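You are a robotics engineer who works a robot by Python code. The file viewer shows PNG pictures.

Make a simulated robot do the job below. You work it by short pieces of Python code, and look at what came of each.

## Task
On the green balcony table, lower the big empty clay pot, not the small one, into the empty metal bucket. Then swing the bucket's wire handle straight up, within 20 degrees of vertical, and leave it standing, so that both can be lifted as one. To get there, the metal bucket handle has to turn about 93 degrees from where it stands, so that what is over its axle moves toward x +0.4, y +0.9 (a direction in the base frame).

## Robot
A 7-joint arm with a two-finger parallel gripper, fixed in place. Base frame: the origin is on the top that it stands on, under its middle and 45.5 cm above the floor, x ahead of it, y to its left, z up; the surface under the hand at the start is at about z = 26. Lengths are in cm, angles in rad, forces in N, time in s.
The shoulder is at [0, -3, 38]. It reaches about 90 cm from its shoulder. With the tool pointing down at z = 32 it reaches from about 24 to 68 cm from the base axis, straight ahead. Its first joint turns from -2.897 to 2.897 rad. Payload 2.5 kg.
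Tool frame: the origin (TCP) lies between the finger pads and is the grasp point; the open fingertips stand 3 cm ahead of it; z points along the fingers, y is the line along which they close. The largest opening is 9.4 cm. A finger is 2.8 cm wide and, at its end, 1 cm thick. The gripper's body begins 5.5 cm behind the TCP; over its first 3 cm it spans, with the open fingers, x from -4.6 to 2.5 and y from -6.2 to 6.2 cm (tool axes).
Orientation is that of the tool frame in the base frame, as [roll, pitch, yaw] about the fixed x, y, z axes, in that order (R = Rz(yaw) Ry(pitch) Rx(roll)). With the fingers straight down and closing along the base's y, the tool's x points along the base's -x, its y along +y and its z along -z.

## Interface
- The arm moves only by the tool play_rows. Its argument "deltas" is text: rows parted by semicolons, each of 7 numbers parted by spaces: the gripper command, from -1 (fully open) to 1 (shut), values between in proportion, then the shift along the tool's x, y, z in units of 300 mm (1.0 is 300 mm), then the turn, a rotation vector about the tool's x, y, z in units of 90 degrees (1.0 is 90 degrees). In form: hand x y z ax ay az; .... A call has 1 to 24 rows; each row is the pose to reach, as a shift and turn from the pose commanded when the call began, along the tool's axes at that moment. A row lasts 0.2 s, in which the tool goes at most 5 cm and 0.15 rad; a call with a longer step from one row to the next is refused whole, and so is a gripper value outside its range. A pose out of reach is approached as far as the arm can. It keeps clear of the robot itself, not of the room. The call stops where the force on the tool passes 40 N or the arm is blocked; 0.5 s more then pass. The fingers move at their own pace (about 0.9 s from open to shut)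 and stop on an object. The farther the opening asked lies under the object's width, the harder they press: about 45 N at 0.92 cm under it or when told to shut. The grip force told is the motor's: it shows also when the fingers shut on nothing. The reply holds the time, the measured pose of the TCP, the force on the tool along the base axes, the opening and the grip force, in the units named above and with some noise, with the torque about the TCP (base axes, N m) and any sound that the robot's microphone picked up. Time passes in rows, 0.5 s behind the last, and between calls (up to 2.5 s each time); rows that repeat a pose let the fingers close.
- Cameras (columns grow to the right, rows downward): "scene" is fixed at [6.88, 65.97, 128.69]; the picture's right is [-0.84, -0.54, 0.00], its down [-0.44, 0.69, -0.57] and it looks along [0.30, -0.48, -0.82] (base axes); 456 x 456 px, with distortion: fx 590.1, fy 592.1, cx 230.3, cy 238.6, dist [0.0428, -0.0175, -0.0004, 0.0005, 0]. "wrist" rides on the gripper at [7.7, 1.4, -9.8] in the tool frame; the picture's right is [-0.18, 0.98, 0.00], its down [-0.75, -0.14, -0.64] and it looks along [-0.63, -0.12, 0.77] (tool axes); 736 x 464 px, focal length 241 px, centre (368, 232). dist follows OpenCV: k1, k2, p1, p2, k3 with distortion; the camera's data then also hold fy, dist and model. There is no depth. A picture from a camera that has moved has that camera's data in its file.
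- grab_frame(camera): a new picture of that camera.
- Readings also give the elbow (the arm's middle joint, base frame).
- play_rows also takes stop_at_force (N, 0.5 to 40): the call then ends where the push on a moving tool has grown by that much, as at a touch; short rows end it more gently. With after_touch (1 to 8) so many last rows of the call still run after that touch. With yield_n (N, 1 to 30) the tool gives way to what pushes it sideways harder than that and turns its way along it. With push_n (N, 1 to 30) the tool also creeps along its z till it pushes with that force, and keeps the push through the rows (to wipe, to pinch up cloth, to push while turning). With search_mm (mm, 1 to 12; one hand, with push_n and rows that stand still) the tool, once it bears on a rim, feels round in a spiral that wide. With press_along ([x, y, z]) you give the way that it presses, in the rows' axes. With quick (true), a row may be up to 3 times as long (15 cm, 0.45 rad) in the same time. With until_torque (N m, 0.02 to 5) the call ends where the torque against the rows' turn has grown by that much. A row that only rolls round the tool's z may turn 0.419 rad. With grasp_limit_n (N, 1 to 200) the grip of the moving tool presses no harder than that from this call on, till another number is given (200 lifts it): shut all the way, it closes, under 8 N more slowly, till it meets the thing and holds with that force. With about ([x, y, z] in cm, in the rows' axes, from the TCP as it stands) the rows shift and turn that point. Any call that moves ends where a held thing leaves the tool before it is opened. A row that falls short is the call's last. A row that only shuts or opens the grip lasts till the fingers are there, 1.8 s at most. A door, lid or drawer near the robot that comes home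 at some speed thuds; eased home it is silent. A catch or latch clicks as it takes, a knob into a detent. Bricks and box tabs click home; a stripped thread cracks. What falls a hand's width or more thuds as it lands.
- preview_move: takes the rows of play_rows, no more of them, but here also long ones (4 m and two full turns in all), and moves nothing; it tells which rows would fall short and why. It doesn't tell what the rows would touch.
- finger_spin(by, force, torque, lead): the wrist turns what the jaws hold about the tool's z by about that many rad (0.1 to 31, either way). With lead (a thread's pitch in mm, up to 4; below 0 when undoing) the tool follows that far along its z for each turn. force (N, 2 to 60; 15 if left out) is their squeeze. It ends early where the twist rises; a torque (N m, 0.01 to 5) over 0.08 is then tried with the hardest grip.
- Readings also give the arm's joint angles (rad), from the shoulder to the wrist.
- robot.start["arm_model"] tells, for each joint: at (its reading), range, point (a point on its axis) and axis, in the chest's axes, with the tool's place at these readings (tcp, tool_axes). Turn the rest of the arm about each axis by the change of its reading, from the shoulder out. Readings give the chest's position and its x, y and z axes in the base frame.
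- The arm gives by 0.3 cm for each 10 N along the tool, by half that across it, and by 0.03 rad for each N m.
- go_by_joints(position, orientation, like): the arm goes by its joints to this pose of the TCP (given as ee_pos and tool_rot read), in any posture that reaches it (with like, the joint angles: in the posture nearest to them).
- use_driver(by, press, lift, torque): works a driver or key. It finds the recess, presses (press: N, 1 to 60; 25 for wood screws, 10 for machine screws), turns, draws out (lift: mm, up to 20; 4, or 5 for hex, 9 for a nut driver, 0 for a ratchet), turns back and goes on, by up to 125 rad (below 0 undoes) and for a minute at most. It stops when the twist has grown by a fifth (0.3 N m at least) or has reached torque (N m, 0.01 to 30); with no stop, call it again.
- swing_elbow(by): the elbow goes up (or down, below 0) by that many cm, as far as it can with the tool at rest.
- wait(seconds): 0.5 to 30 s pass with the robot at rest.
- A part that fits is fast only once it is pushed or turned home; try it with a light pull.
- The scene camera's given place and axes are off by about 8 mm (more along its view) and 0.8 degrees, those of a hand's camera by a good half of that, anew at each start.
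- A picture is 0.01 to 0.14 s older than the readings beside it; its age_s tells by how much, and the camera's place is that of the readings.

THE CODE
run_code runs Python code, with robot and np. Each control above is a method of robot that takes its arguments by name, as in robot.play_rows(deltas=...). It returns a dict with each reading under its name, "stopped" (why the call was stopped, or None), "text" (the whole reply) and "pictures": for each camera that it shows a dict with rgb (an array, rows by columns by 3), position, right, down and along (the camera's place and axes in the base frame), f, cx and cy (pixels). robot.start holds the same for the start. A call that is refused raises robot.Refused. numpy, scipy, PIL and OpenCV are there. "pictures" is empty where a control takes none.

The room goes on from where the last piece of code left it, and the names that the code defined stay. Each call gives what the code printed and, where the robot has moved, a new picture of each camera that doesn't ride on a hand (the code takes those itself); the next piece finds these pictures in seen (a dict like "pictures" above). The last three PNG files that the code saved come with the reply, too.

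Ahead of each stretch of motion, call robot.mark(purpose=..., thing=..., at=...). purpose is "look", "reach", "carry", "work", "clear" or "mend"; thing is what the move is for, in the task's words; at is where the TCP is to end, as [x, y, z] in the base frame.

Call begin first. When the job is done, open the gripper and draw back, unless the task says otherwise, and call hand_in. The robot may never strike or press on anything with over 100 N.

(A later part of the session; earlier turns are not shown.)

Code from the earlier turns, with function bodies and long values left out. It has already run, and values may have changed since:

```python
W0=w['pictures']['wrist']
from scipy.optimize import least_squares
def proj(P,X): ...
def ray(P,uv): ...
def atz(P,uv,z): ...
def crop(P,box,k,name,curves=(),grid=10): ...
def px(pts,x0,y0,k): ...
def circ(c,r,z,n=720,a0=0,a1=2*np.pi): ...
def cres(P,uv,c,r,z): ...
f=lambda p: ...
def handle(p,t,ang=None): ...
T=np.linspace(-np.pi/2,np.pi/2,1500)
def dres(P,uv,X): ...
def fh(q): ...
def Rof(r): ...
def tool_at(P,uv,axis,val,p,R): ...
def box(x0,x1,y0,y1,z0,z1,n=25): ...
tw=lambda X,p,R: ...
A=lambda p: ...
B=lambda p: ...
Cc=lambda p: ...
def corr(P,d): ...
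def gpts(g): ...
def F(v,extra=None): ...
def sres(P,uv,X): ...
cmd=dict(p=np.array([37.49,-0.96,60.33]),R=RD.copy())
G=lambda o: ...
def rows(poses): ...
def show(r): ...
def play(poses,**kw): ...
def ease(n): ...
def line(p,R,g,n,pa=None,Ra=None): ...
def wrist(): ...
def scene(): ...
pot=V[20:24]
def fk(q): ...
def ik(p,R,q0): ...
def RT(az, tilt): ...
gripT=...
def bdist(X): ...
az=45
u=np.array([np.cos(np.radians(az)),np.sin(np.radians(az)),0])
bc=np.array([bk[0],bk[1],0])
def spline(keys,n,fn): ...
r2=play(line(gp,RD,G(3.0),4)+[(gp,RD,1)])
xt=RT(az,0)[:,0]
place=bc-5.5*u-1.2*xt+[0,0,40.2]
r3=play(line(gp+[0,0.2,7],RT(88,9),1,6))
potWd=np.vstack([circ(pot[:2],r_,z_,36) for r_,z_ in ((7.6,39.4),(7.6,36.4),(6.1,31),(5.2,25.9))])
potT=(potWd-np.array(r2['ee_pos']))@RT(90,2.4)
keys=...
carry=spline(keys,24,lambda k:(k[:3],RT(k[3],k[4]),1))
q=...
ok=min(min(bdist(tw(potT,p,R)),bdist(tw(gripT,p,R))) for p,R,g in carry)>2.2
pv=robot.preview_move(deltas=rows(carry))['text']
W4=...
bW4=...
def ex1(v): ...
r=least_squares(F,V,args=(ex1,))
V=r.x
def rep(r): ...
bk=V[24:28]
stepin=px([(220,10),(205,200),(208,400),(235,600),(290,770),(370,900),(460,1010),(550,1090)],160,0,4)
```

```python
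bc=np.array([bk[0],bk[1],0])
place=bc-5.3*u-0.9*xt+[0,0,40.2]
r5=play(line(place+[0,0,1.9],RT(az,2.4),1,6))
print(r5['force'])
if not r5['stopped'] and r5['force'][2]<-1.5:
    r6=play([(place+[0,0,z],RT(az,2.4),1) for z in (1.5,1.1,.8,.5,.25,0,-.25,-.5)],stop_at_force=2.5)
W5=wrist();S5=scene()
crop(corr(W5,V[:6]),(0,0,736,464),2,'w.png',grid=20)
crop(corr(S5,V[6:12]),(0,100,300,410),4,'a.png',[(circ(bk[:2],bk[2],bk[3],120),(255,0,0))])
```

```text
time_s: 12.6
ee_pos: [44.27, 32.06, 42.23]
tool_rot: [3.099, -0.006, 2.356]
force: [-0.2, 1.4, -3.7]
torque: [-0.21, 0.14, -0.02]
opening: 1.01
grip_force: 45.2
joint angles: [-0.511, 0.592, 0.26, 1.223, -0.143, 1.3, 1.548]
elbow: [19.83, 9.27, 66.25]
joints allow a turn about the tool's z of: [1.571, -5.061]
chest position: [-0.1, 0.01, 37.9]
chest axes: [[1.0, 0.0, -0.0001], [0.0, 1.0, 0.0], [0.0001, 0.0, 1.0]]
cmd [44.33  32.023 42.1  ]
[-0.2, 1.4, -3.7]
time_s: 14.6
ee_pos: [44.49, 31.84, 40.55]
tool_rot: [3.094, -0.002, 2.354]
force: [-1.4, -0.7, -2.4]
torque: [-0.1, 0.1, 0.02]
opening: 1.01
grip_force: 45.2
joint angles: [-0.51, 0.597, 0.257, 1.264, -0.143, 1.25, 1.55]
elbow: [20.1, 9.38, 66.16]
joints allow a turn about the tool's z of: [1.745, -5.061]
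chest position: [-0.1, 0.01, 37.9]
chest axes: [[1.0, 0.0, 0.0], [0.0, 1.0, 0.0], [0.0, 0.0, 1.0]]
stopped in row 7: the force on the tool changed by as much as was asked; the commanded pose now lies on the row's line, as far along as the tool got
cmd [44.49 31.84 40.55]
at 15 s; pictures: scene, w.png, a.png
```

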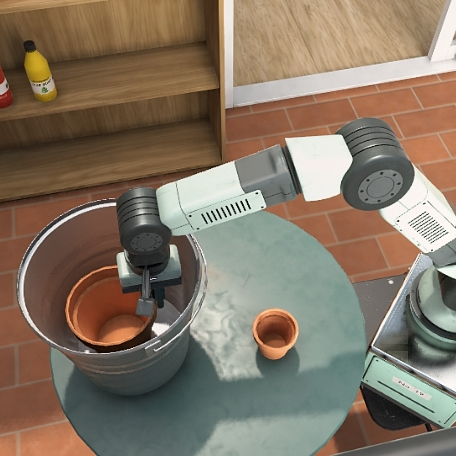

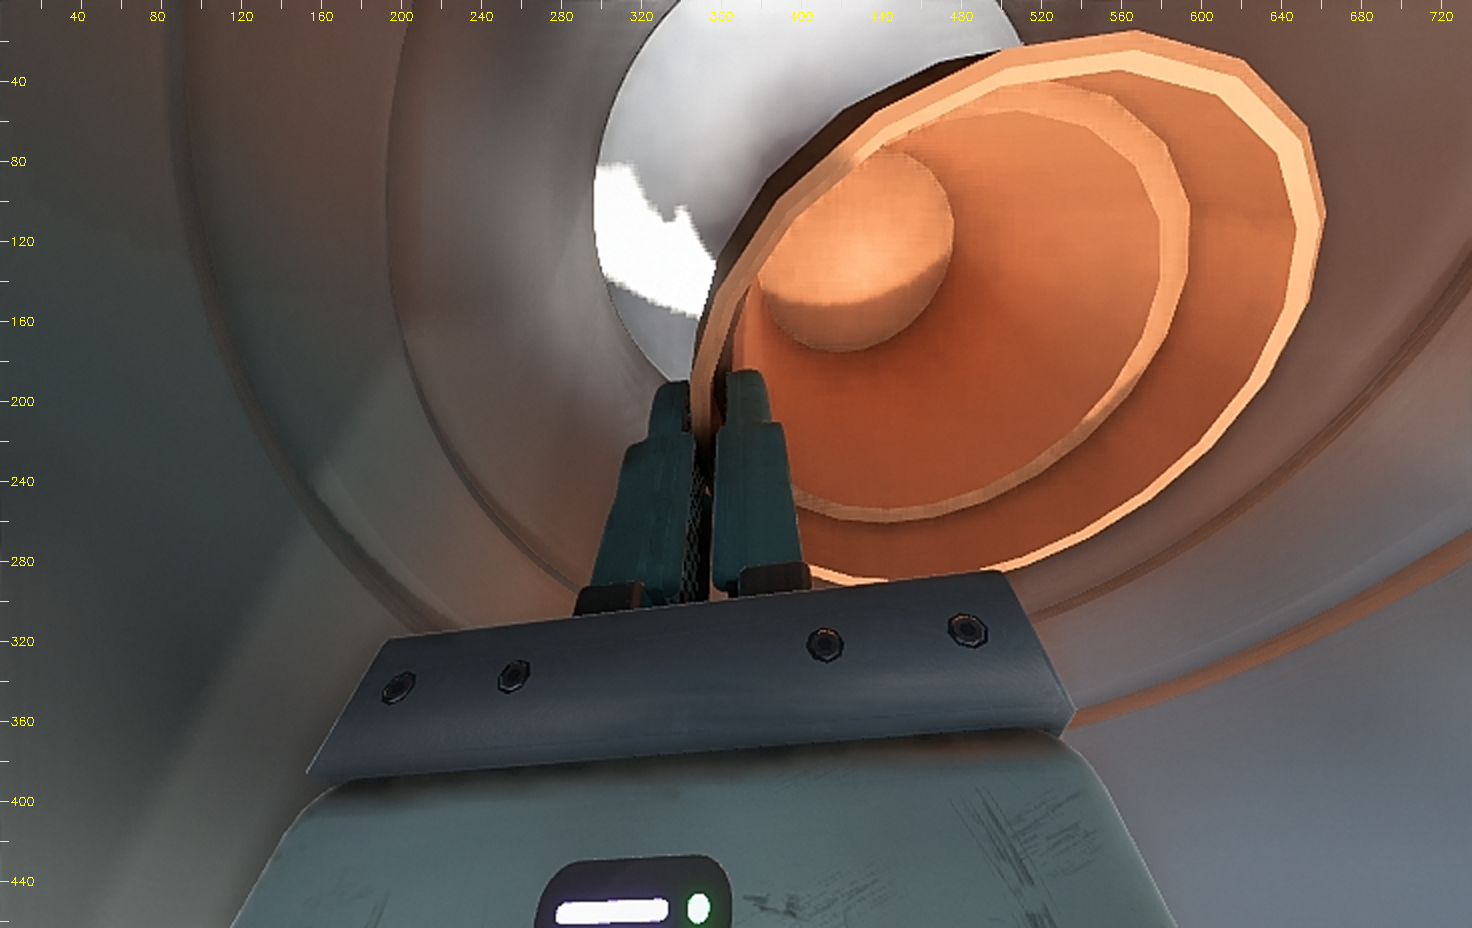

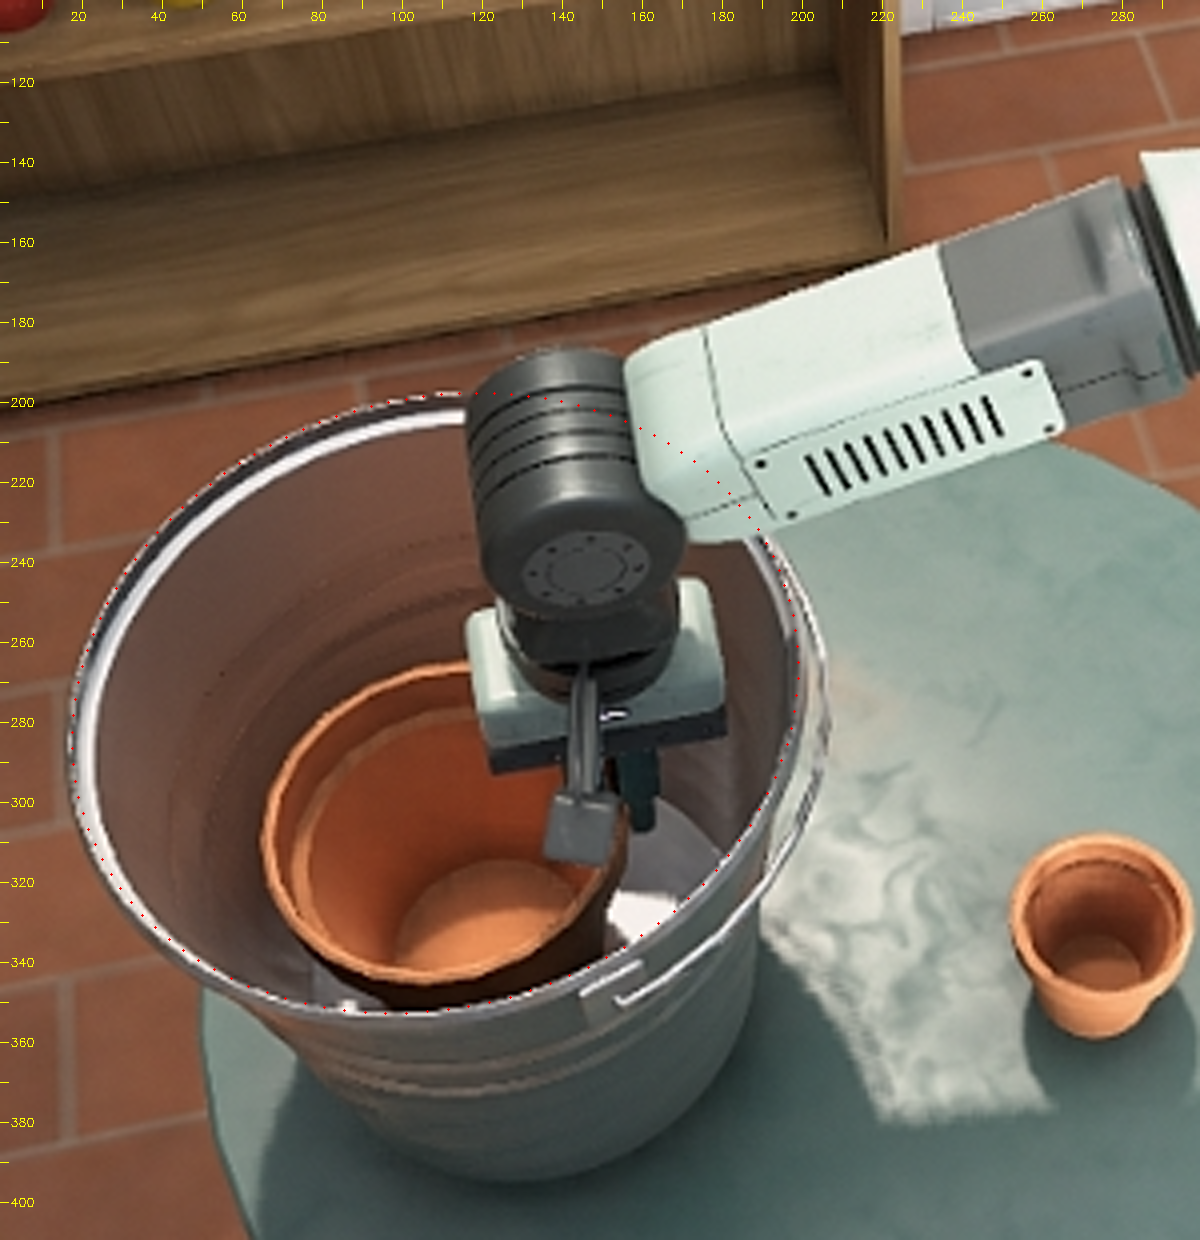

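```python
cmd['p']=np.array([place[0],place[1],40.5]);cmd['R']=RT(az,2.4)
hp=np.r_[V[24:26],V[28:33]]
def hpose(th,over,tilt,g,up=0):
    # wire apex 'over' cm behind the fingertips and 'up' cm along tool y from the mid-plane
    R=RT(np.degrees(hp[3])+180,tilt); a=handle(hp,0,np.radians(th))[0]
    return (a-R@np.array([0,up,3-over]),R,g)
th0=np.degrees(hp[6]);azh=np.degrees(hp[3])+180
pre=hpose(th0,-2.5,90,G(1.6));print(pre[0],azh,th0)
keys=[[*cmd['p'],az,2.4],[*(cmd['p']+[-.1,-.1,6]),az,3],[43.8,31.3,54,47,12],[42.0,27.0,58,53,35],[39.3,20.3,55.5,60,65],[*pre[0],azh,90]]
out=spline(keys,22,lambda k:(k[:3],RT(k[3],k[4]),G(3.0) if k[4]<30 else G(1.6)))
gripT2=np.vstack([box(-2.5,2.5,-4.7,4.7,-11.5,-5.5,6),box(-4.6,-2.5,-2.5,2.5,-11.5,-7,6),box(7,10.5,0,3.2,-13,-9,6),circ([0,0],4,-13,24),circ([0,0],6,-18,24),box(-1.4,1.4,-3.2,3.2,-5.5,1.5,6),box(-1.4,1.4,-2.5,2.5,1.5,3,6)])
q=np.array(r6['joint angles'])
sw=[hpose(t,1.1,np.interp(t,[10,90],[90,42]),G(1)) for t in np.linspace(10,90,9)]
for p,R,g in out+[hpose(th0,.5,90,0)]+sw:
    q,e=ik(p,R,q); print(p,q,round(e,2),'grip',round(bdist(tw(gripT2,p,R)),1),fk(q)[2][3])
print(robot.preview_move(deltas=rows(out[1::2]+[hpose(th0,.5,90,0)]+sw))['text'])
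crease=px([(140,10),(131,200),(140,400),(178,590),(243,770),(325,910),(420,1015),(540,1115)],160,0,4)
for z in (50.5,51,51.3): print(z,cres(corr(W4,V[:6]),crease,bk[:2],0,z))
outer=px([(65,10),(60,150),(66,300)],160,0,4)
outer0=px([(940,430),(800,535),(640,675),(540,770),(470,875),(430,980)],500,0,4)
for z in (50.8,51,51.3): print(z,cres(corr(W4,V[:6]),outer,bk[:2],0,z),cres(corr(W0,V[:6]),outer0,bk[:2],0,z))
```

```text
[38.592 18.426 49.304] 63.79498827521459 -3.2478876470490343
[44.322 32.015 41.981] [-0.515  0.595  0.257  1.221 -0.146  1.301  1.547] 0.0 grip 1.9 [19.867  9.398 66.166]
[44.294 31.988 43.784] [-0.516  0.586  0.258  1.18  -0.143  1.348  1.544] 0.0 grip 2.1 [19.629  9.308 66.373]
[44.246 31.94  45.875] [-0.518  0.577  0.26   1.131 -0.141  1.4    1.54 ] 0.0 grip 2.3 [19.38   9.223 66.58 ]
[44.171 31.85  48.374] [-0.518  0.561  0.264  1.081 -0.137  1.446  1.533] 0.0 grip 2.9 [18.983  9.003 66.937]
[44.032 31.656 51.317] [-0.507  0.522  0.272  1.06  -0.127  1.451  1.514] 0.0 grip 3.9 [18.067  8.252 67.812]
[43.835 31.357 53.748] [-0.486  0.468  0.283  1.081 -0.11   1.411  1.487] 0.0 grip 4.0 [16.818  7.127 68.925]
[43.56  30.827 55.176] [-0.453  0.403  0.293  1.15  -0.081  1.33   1.451] 0.0 grip 4.0 [15.277  5.705 70.135]
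[43.16  29.89  56.451] [-0.404  0.321  0.303  1.251 -0.03   1.221  1.391] 0.0 grip 3.7 [13.189  3.91  71.47 ]
[42.678 28.69  57.436] [-0.344  0.233  0.31   1.369  0.052  1.095  1.298] 0.0 grip 3.4 [10.727  2.095 72.658]
[42.172 27.421 57.959] [-0.282  0.149  0.308  1.493  0.168  0.966  1.171] 0.0 grip 3.2 [ 8.185  0.587 73.533]
[41.663 26.178 57.945] [-0.228  0.076  0.296  1.617  0.321  0.848  1.007] 0.0 grip 2.6 [ 5.827 -0.496 74.091]
[41.076 24.737 57.667] [-0.189  0.01   0.263  1.742  0.525  0.755  0.786] 0.0 grip 1.8 [ 3.601 -1.295 74.432]
[40.474 23.251 57.205] [-0.17  -0.044  0.21   1.86   0.766  0.7    0.521] 0.0 grip 1.5 [ 1.77  -1.878 74.594]
[39.93  21.894 56.62 ] [-0.163 -0.081  0.152  1.966  1.019  0.686  0.241] 0.0 grip 1.8 [ 0.522 -2.313 74.647]
[39.504 20.823 55.971] [-0.157 -0.099  0.103  2.057  1.254  0.708 -0.023] 0.0 grip 2.3 [-0.082 -2.595 74.656]
[39.237 20.137 55.299] [-0.148 -0.099  0.07   2.133  1.458  0.757 -0.252] 0.0 grip 2.5 [-0.054 -2.716 74.657]
[39.034 19.609 54.424] [-0.136 -0.084  0.047  2.203  1.63   0.827 -0.453] 0.0 grip 2.5 [ 0.502 -2.729 74.652]
[38.863 19.168 53.372] [-0.124 -0.056  0.03   2.265  1.767  0.913 -0.623] 0.0 grip 2.3 [ 1.535 -2.672 74.62 ]
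[38.735 18.832 52.251] [-0.113 -0.017  0.018  2.317  1.872  1.008 -0.763] 0.0 grip 2.3 [ 2.965 -2.572 74.528]
[38.651 18.606 51.153] [-0.105  0.029  0.011  2.358  1.949  1.102 -0.877] 0.0 grip 2.3 [ 4.644 -2.448 74.347]
[38.606 18.478 50.152] [-0.098  0.077  0.008  2.389  2.005  1.188 -0.967] 0.0 grip 2.3 [ 6.389 -2.318 74.075]
[38.592 18.426 49.304] [-0.094  0.122  0.008  2.409  2.044  1.261 -1.036] 0.0 grip 2.3 [ 8.008 -2.194 73.744]
[39.917 21.118 49.304] [-0.141  0.159  0.045  2.357  2.113  1.207 -1.05 ] 0.0 grip 0.5 [ 9.26  -1.49  73.415]
[40.269 21.834 52.658] [-0.151  0.096  0.054  2.299  2.088  1.137 -0.943] 0.0 grip 0.0 [ 7.002 -1.702 73.942]
[40.564 22.433 55.309] [-0.161  0.022  0.062  2.208  1.94   0.978 -0.737] 0.0 grip 0.6 [ 4.336 -2.035 74.377]
[41.051 23.423 57.806] [-0.176 -0.015  0.079  2.091  1.742  0.851 -0.492] 0.0 grip 2.4 [ 2.984 -2.142 74.519]
[41.717 24.776 60.078] [-0.195 -0.016  0.104  1.953  1.492  0.768 -0.206] 0.0 grip 4.7 [ 2.881 -2.005 74.524]
[42.541 26.45  62.059] [-0.227  0.014  0.127  1.795  1.205  0.738  0.107] 0.0 grip 7.0 [ 3.883 -1.583 74.415]
[43.499 28.397 63.692] [-0.286  0.071  0.131  1.62   0.917  0.767  0.412] 0.0 grip 9.2 [ 5.807 -0.743 74.111]
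[44.563 30.559 64.932] [-0.371  0.155  0.109  1.424  0.671  0.856  0.669] 0.0 grip 11.4 [ 8.413  0.765 73.461]
[45.701 32.871 65.743] [-0.464  0.263  0.072  1.2    0.489  0.994  0.862] 0.0 grip 13.4 [11.496  3.119 72.242]
[46.88  35.266 66.105] [-0.547  0.405  0.032  0.928  0.368  1.179  1.   ] 0.0 grip 15.2 [15.061  6.386 70.047]
every row is in reach
50.5 [13.75  13.735 13.769 13.786 13.844 13.884 13.825 13.888]
51 [13.553 13.529 13.544 13.534 13.549 13.539 13.427 13.41 ]
51.3 [13.435 13.406 13.41  13.385 13.375 13.335 13.193 13.129]
50.8 [14.167 14.183 14.209] [13.017 12.935 12.899 13.183 13.154 13.295]
51 [14.079 14.092 14.113] [13.277 13.208 13.173 13.439 13.373 13.44 ]
51.3 [13.947 13.955 13.969] [13.669 13.619 13.585 13.826 13.708 13.67 ]
at 15 s; pictures: scene
```

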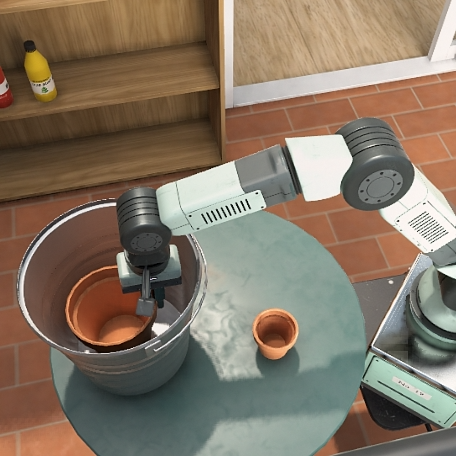

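```python
up=np.array([43.8,31.3,55.])
robot.mark(purpose='clear',thing='big clay pot',at=up.tolist())
k1=[[*cmd['p'],az,2.4],[*(cmd['p']+[-.1,-.1,6.5]),az,3],[*up,47,13]]
r7=play([(cmd['p'].copy(),cmd['R'],G(3.0))]+spline(k1,7,lambda k:(k[:3],RT(k[3],k[4]),G(3.0))))
if not r7['stopped'] and abs(r7['force'][2])<2.2:
    k2=[[*up,47,13],[42.0,27.0,59.2,53,35],[39.0,19.6,56.3,60,65],[*pre[0],azh,90]]
    out=spline(k2,15,lambda k:(k[:3],RT(k[3],k[4]),G(1.6)))
    print([round(bdist(tw(gripT2,p,R)),1) for p,R,g in out])
    robot.mark(purpose='reach',thing='metal bucket handle',at=hpose(th0,.5,90,0)[0].tolist())
    r8=play(out)
W6=wrist();S6=scene()
ov=[(circ(bk[:2],bk[2],bk[3],120),(255,0,0)),(handle(hp,T[::15]),(0,255,0))]
crop(corr(W6,V[:6]),(0,0,736,464),2,'w.png',ov,grid=20)
crop(corr(S6,V[6:12]),(0,100,340,410),4,'a.png',ov)
```

```text
time_s: 17.0
ee_pos: [44.08, 31.39, 55.04]
tool_rot: [2.915, 0.003, 2.388]
force: [0.3, -0.7, -0.7]
torque: [0.03, 0.03, 0.0]
opening: 3.04
grip_force: 0.1
joint angles: [-0.492, 0.45, 0.269, 1.073, -0.099, 1.407, 1.482]
elbow: [16.41, 6.71, 69.51]
joints allow a turn about the tool's z of: [1.571, -4.887]
chest position: [-0.1, 0.01, 37.9]
chest axes: [[1.0, 0.0, 0.0], [0.0, 1.0, 0.0], [0.0, 0.0, 1.0]]
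cmd [43.8 31.3 55. ]
[np.float64(4.2), np.float64(4.1), np.float64(4.2), np.float64(4.3), np.float64(3.9), np.float64(3.2), np.float64(2.7), np.float64(2.9), np.float64(3.4), np.float64(3.4), np.float64(3.2), np.float64(2.6), np.float64(2.4), np.float64(2.3), np.float64(2.3)]
time_s: 20.4
ee_pos: [38.68, 18.37, 49.38]
tool_rot: [1.573, 0.0, 2.684]
force: [0.0, 0.9, -0.2]
torque: [-0.01, -0.01, 0.01]
opening: 1.63
grip_force: 0.0
joint angles: [-0.087, 0.12, 0.014, 2.41, 2.04, 1.26, -1.037]
elbow: [8.03, -2.14, 74.05]
joints allow a turn about the tool's z of: [4.014, -1.92]
chest position: [-0.1, 0.01, 37.9]
chest axes: [[1.0, 0.0, 0.0], [0.0, 1.0, 0.0], [0.0, 0.0, 1.0]]
cmd [38.592 18.426 49.304]
at 20 s; pictures: scene, w.png, a.png
```

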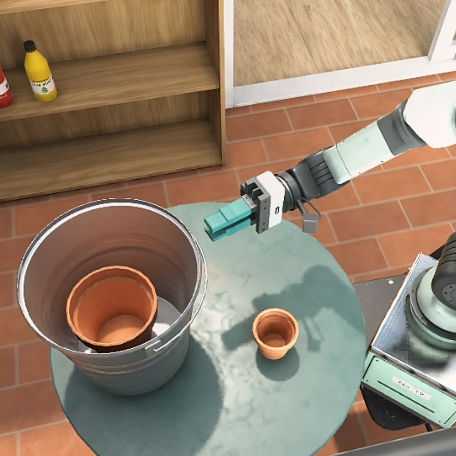

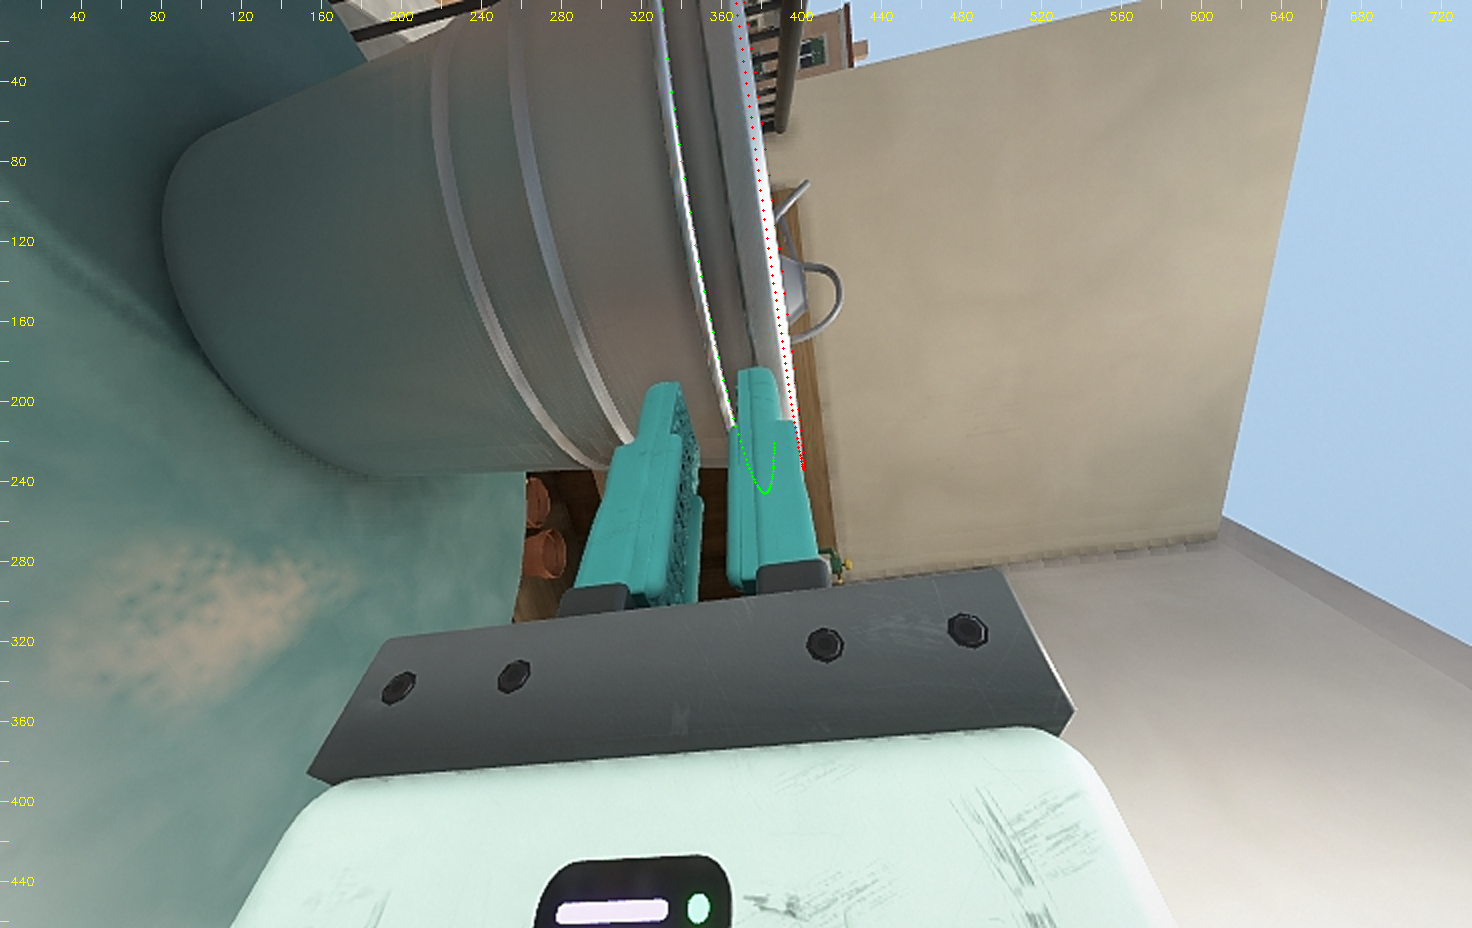

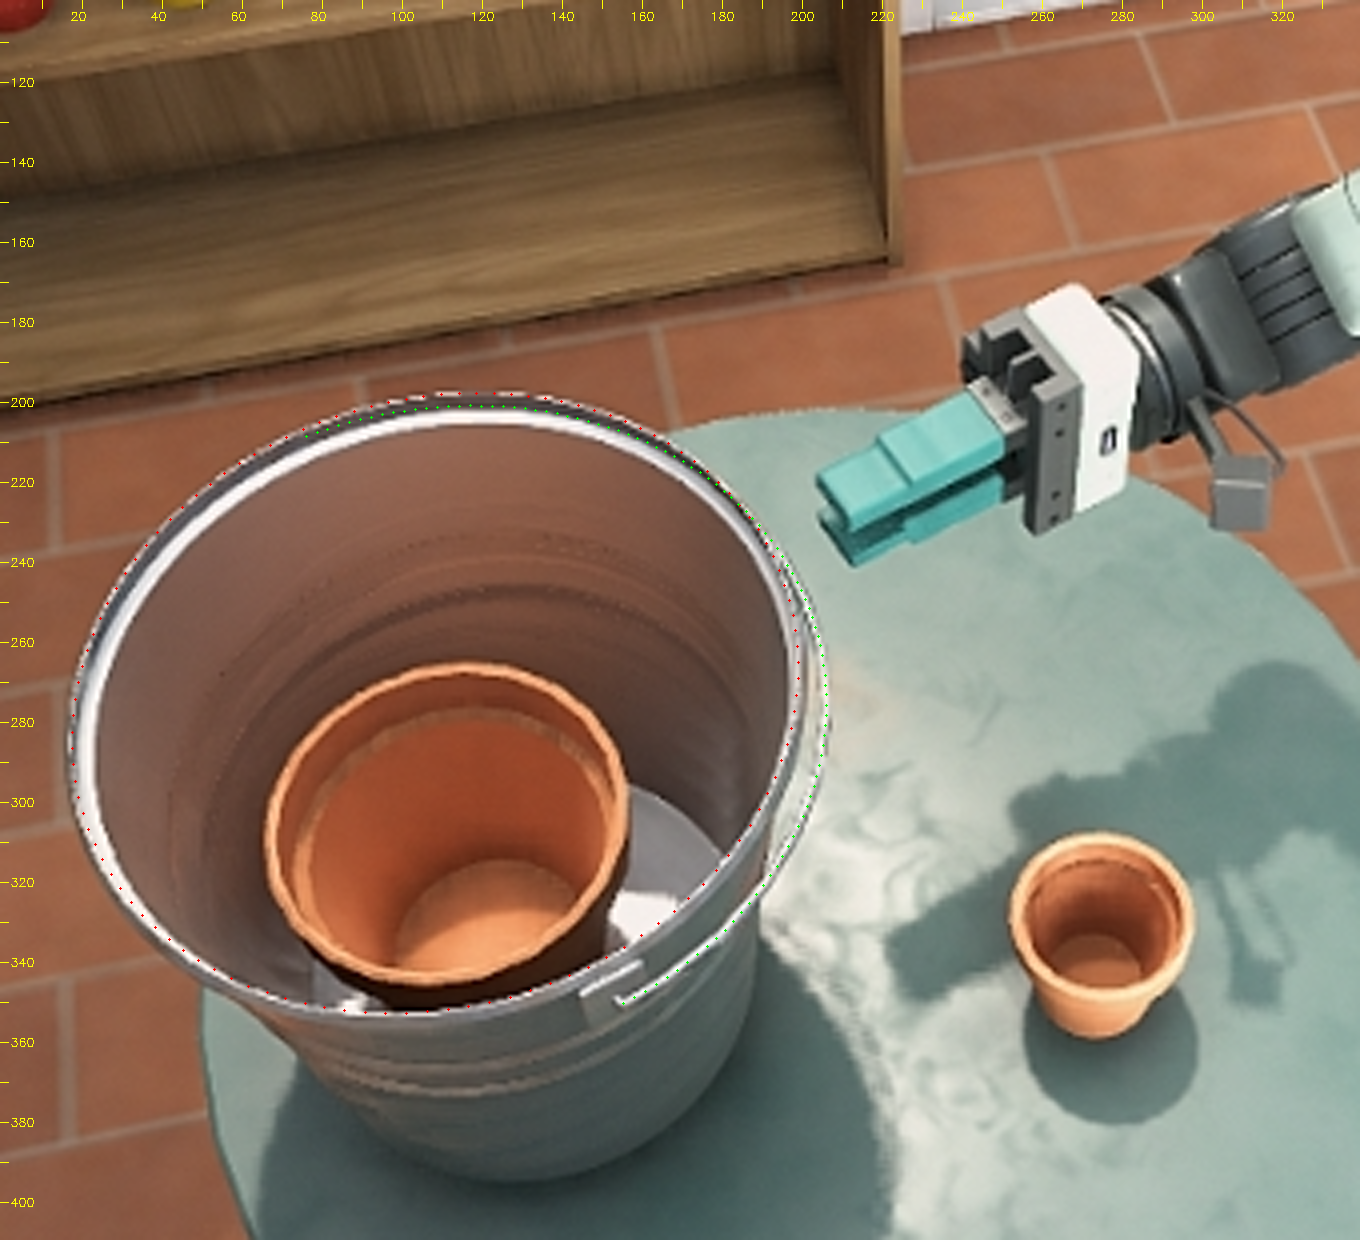

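```python
def tips(r,o=None):
    o=r['opening'] if o is None else o
    return tw(np.vstack([box(-1.4,1.4,o/2,o/2+1,1,3,7),box(-1.4,1.4,-o/2-1,-o/2,1,3,7)]),np.array(r['ee_pos']),Rof(r))
crop(corr(S6,V[6:12]),(170,195,250,275),14,'a.png',ov+[(tips(r8),(0,0,255))])
crop(corr(W6,V[:6]),(300,110,420,250),8,'b.png',ov+[(tips(r8),(0,0,255)),(circ(bk[:2],13.8,51.4,360,hp[3]-1,hp[3]+1),(255,255,0)),(circ(bk[:2],13.3,50.3,360,hp[3]-1,hp[3]+1),(255,0,255))])
```

```text
at 20 s; pictures: a.png, b.png
```

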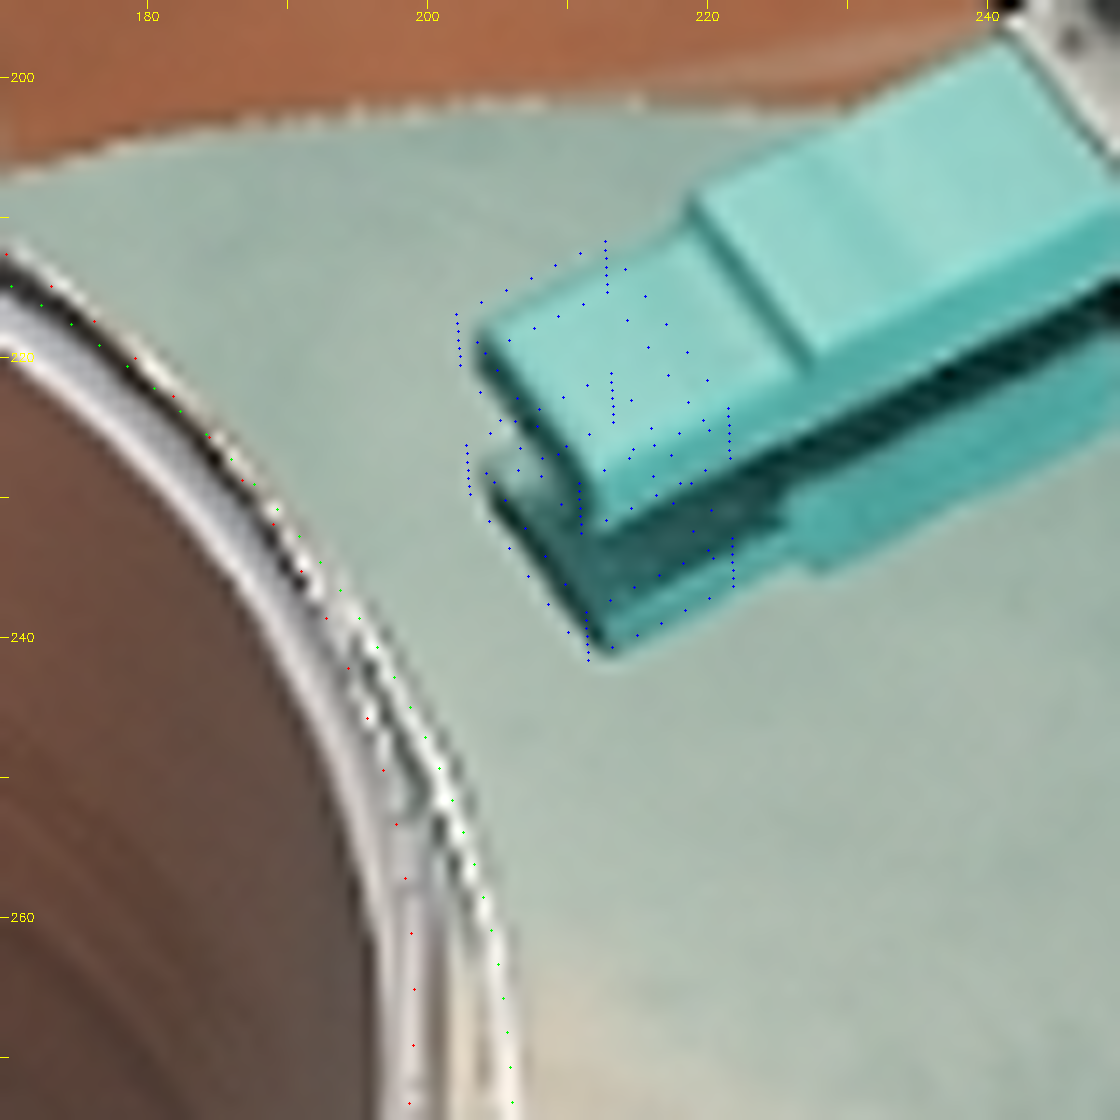

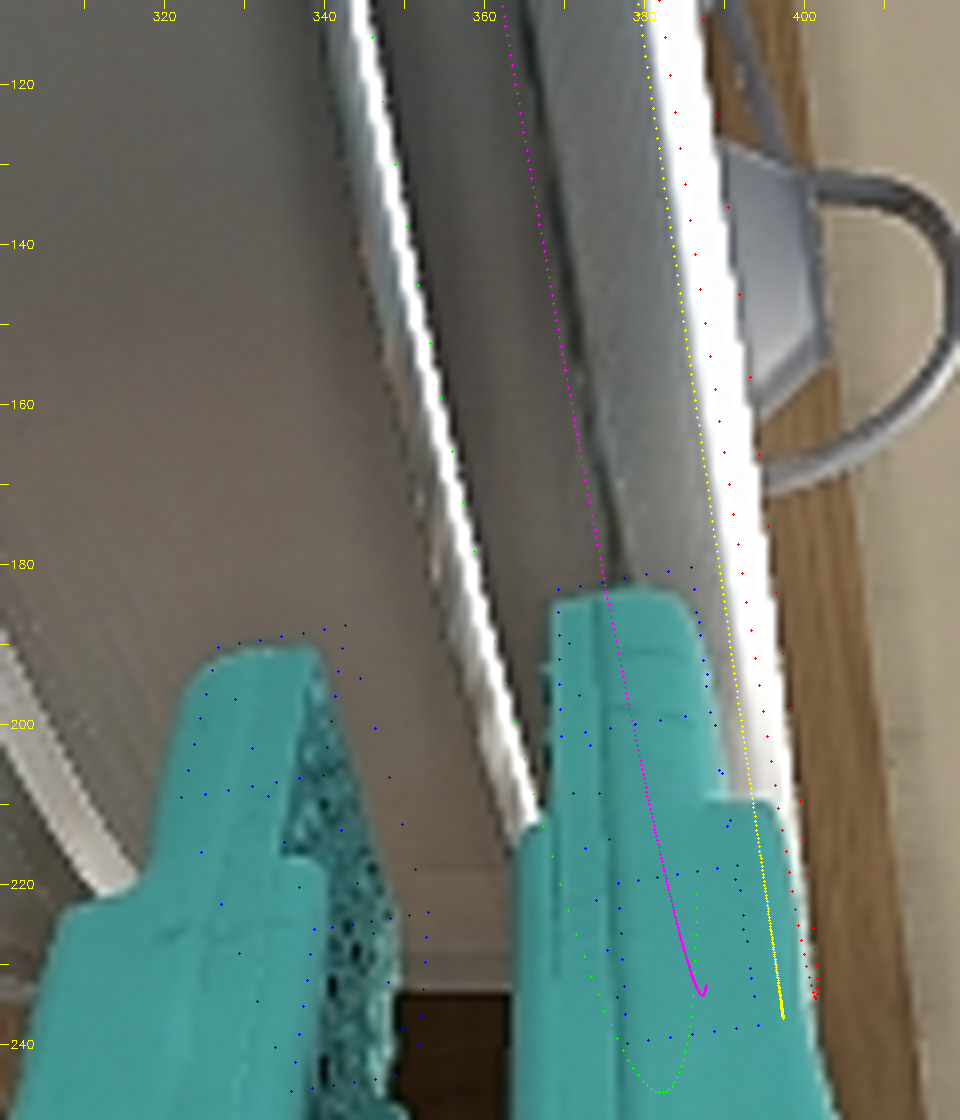

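```python
g0=hpose(th0,.65,90,G(1.6),up=.1)
r9=play(line(g0[0],g0[1],G(1.6),5)[:-1]+[(g0[0],g0[1],G(1.0))],stop_at_force=4)
W7=wrist();S7=scene()
crop(corr(S7,V[6:12]),(160,195,240,275),14,'a.png',ov+[(tips(r9),(0,0,255))])
crop(corr(W7,V[:6]),(290,130,420,280),8,'b.png',ov)
```

```text
time_s: 22.3
ee_pos: [40.11, 21.28, 49.38]
tool_rot: [1.574, 0.001, 2.685]
force: [-0.8, -0.4, -0.1]
torque: [0.0, 0.0, 0.0]
opening: 1.01
grip_force: 0.1
joint angles: [-0.138, 0.164, 0.054, 2.354, 2.114, 1.203, -1.052]
elbow: [9.54, -1.54, 73.58]
joints allow a turn about the tool's z of: [4.014, -1.92]
chest position: [-0.1, 0.01, 37.9]
chest axes: [[1.0, 0.0, 0.0], [0.0, 1.0, 0.0], [0.0, 0.0, 1.0]]
cmd [39.983 21.252 49.204]
at 22 s; pictures: scene, a.png, b.png
```

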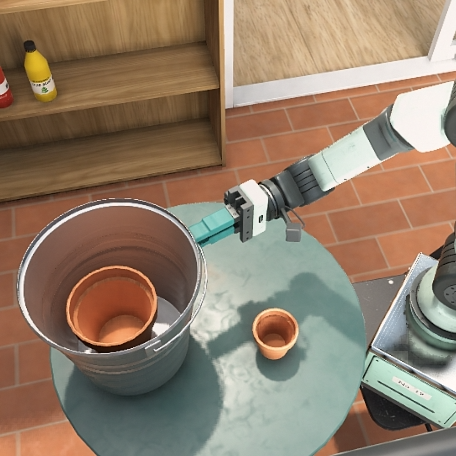

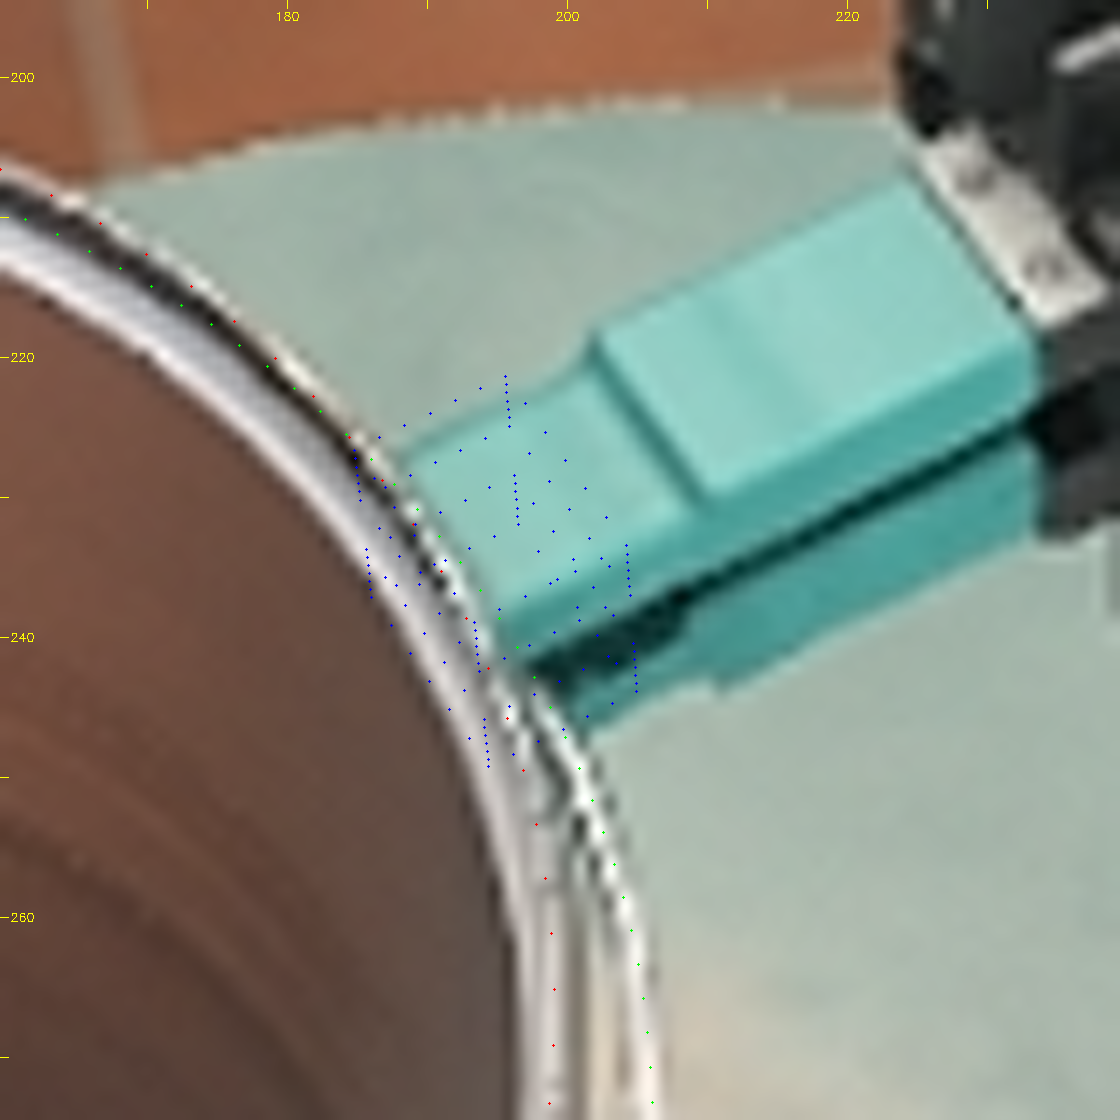

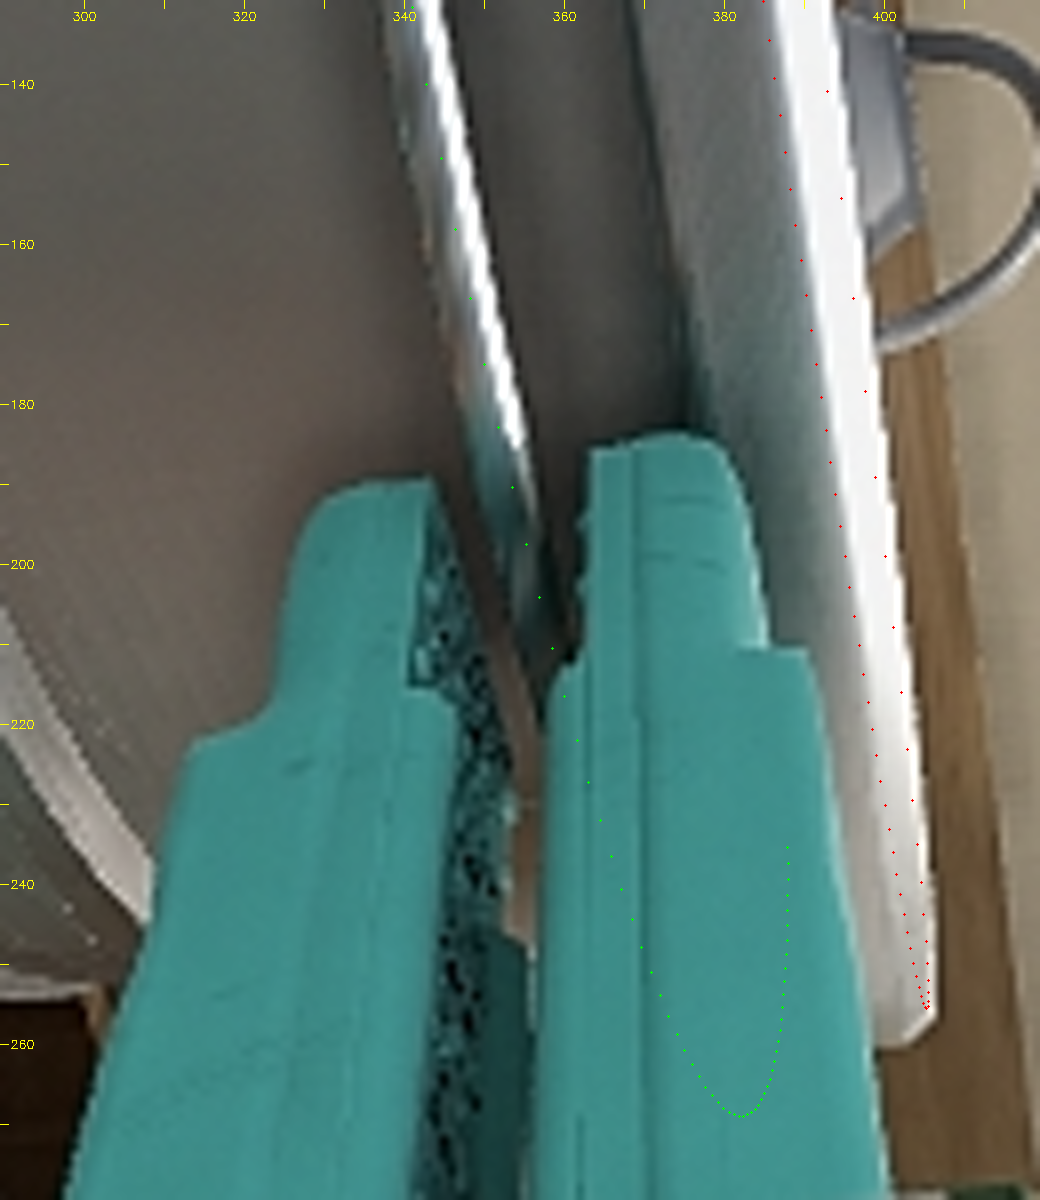

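```python
def sweep(th):
    over=np.interp(th,[14,32],[.62,1.3]); tilt=np.interp(th,[14,90],[90,42]); 
    return hpose(th,over,tilt,G(1.0),up=-.25)
robot.mark(purpose='work',thing='metal bucket handle',at=sweep(90)[0].tolist())
r10=play([sweep(t) for t in np.linspace(-3,22,15)],stop_at_force=5)
W8=wrist();S8=scene()
ov=[(circ(bk[:2],bk[2],bk[3],120),(255,0,0)),(handle(hp,T[::15],np.radians(22)),(0,255,0))]
crop(corr(S8,V[6:12]),(0,140,280,410),5,'a.png',ov)
crop(corr(W8,V[:6]),(240,80,440,300),5,'b.png',ov)
```

```text
time_s: 25.8
ee_pos: [40.63, 22.46, 55.96]
tool_rot: [1.658, -0.001, 2.684]
force: [-1.2, -0.2, -0.4]
torque: [0.04, 0.01, -0.02]
opening: 1.01
grip_force: 0.3
joint angles: [-0.154, 0.019, 0.07, 2.204, 1.953, 0.988, -0.738]
elbow: [4.44, -2.08, 74.63]
joints allow a turn about the tool's z of: [3.665, -2.269]
chest position: [-0.1, 0.01, 37.9]
chest axes: [[1.0, 0.0, 0.0], [0.0, 1.0, 0.0], [0.0, 0.0, 1.0]]
cmd [40.574 22.454 56.017]
at 26 s; pictures: scene, a.png, b.png
```

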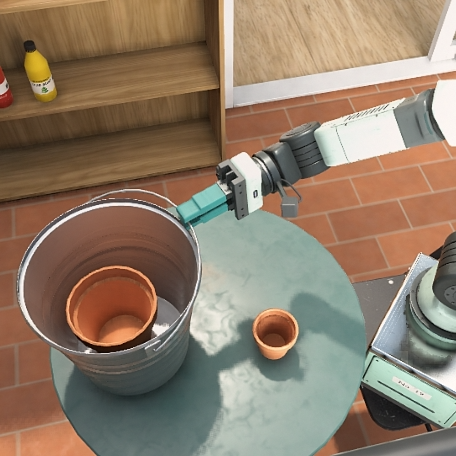

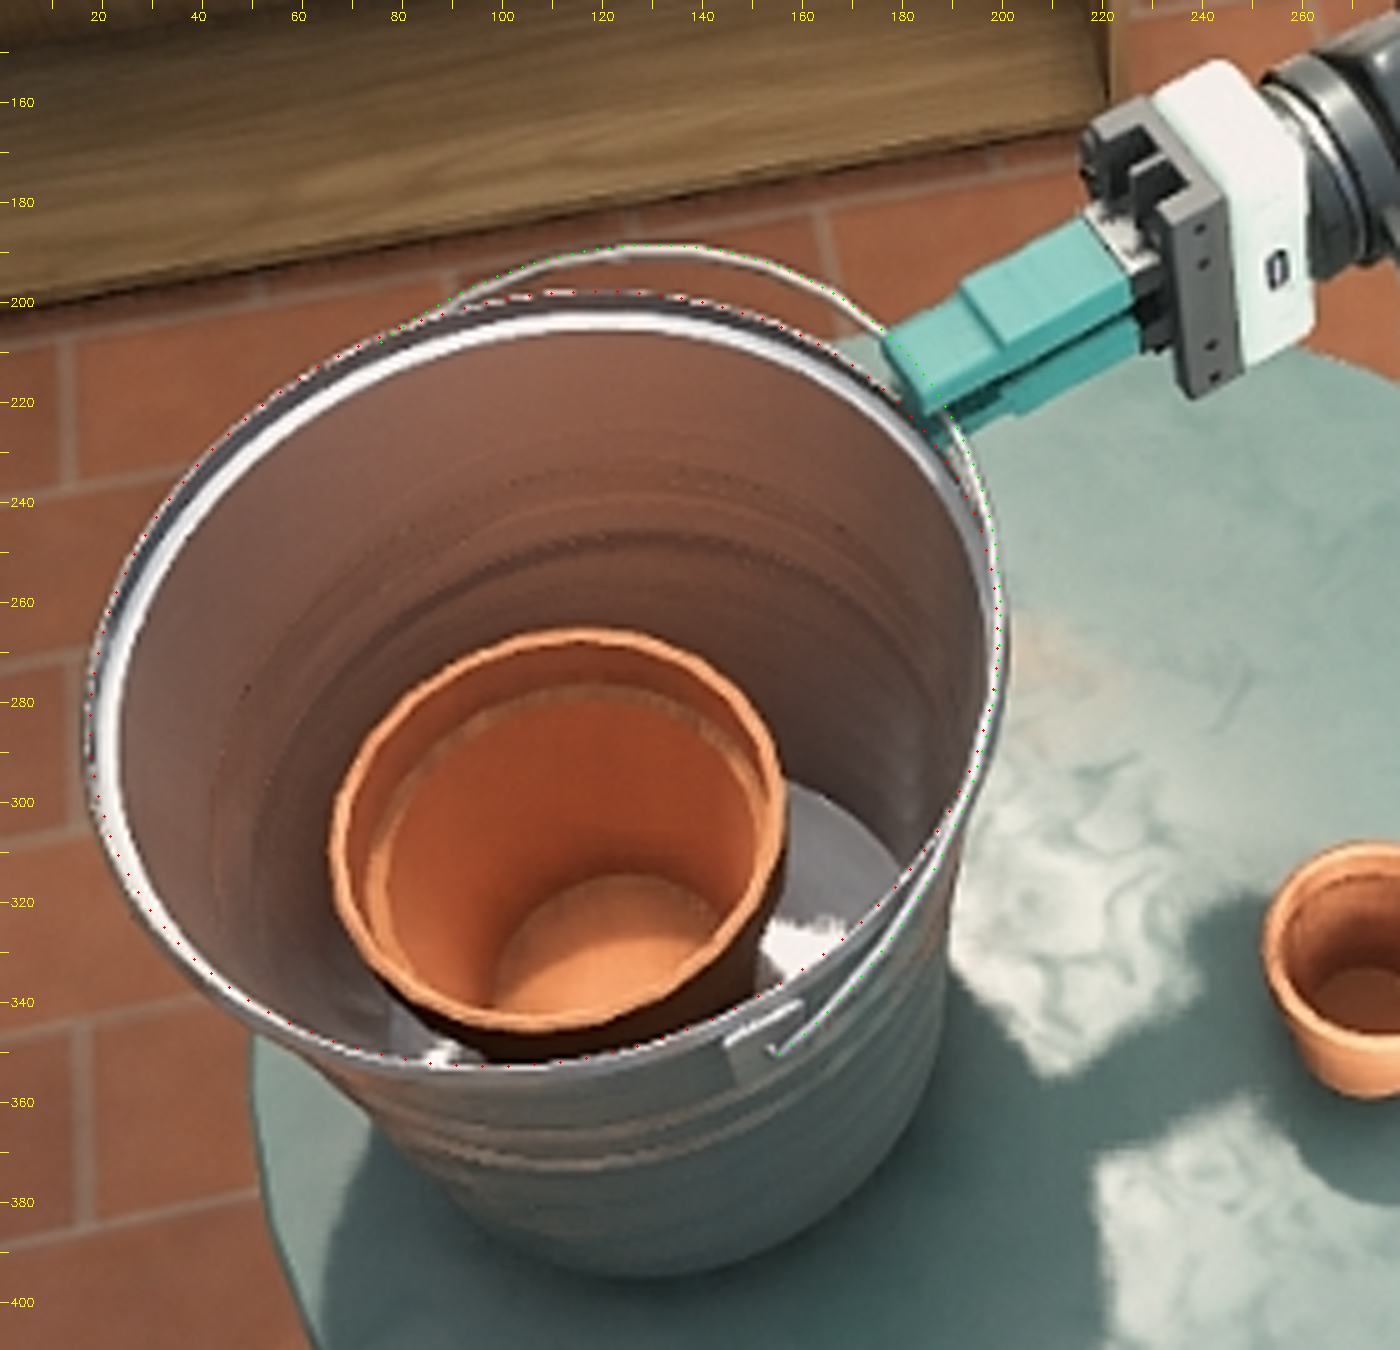

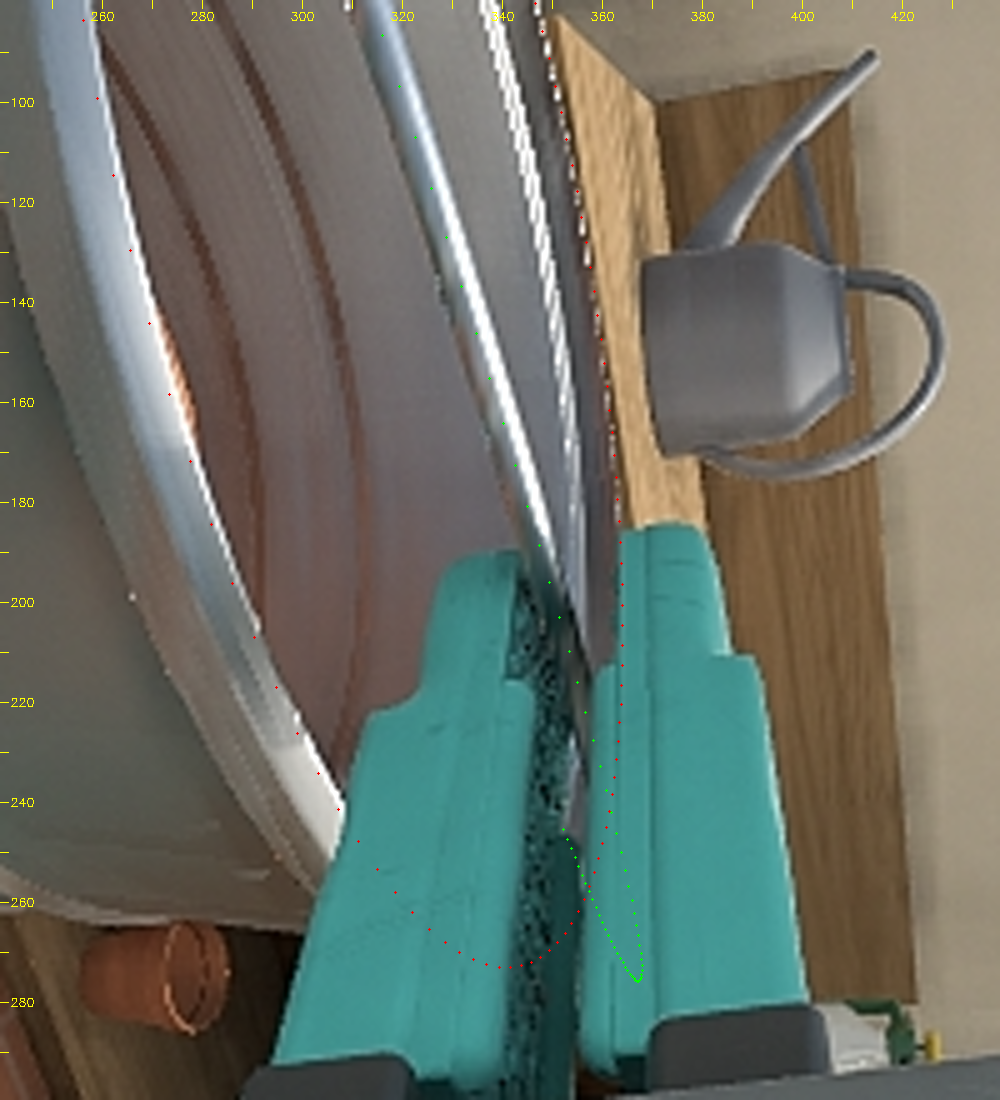

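```python
r11=play([sweep(22+68*s) for s in ease(22)])
W9=wrist();S9=scene()
ov=[(circ(bk[:2],bk[2],bk[3],120),(255,0,0)),(handle(hp,T[::15],np.radians(90)),(0,255,0))]
crop(corr(S9,V[6:12]),(0,110,280,410),4,'a.png',ov)
crop(corr(W9,V[:6]),(0,0,736,464),2,'b.png',ov,grid=20)
```

```text
time_s: 30.6
ee_pos: [47.09, 35.45, 66.08]
tool_rot: [2.407, 0.002, 2.68]
force: [0.0, -0.7, 0.1]
torque: [-0.01, 0.03, 0.0]
opening: 1.01
grip_force: 0.1
joint angles: [-0.517, 0.41, 0.098, 0.925, 0.325, 1.166, 1.026]
elbow: [15.56, 6.19, 69.95]
joints allow a turn about the tool's z of: [2.094, -4.363]
chest position: [-0.1, 0.01, 37.9]
chest axes: [[1.0, 0.0, 0.0], [0.0, 1.0, 0.0], [0.0, 0.0, 1.0]]
cmd [47.021 35.553 66.124]
at 31 s; pictures: scene, a.png, b.png
```

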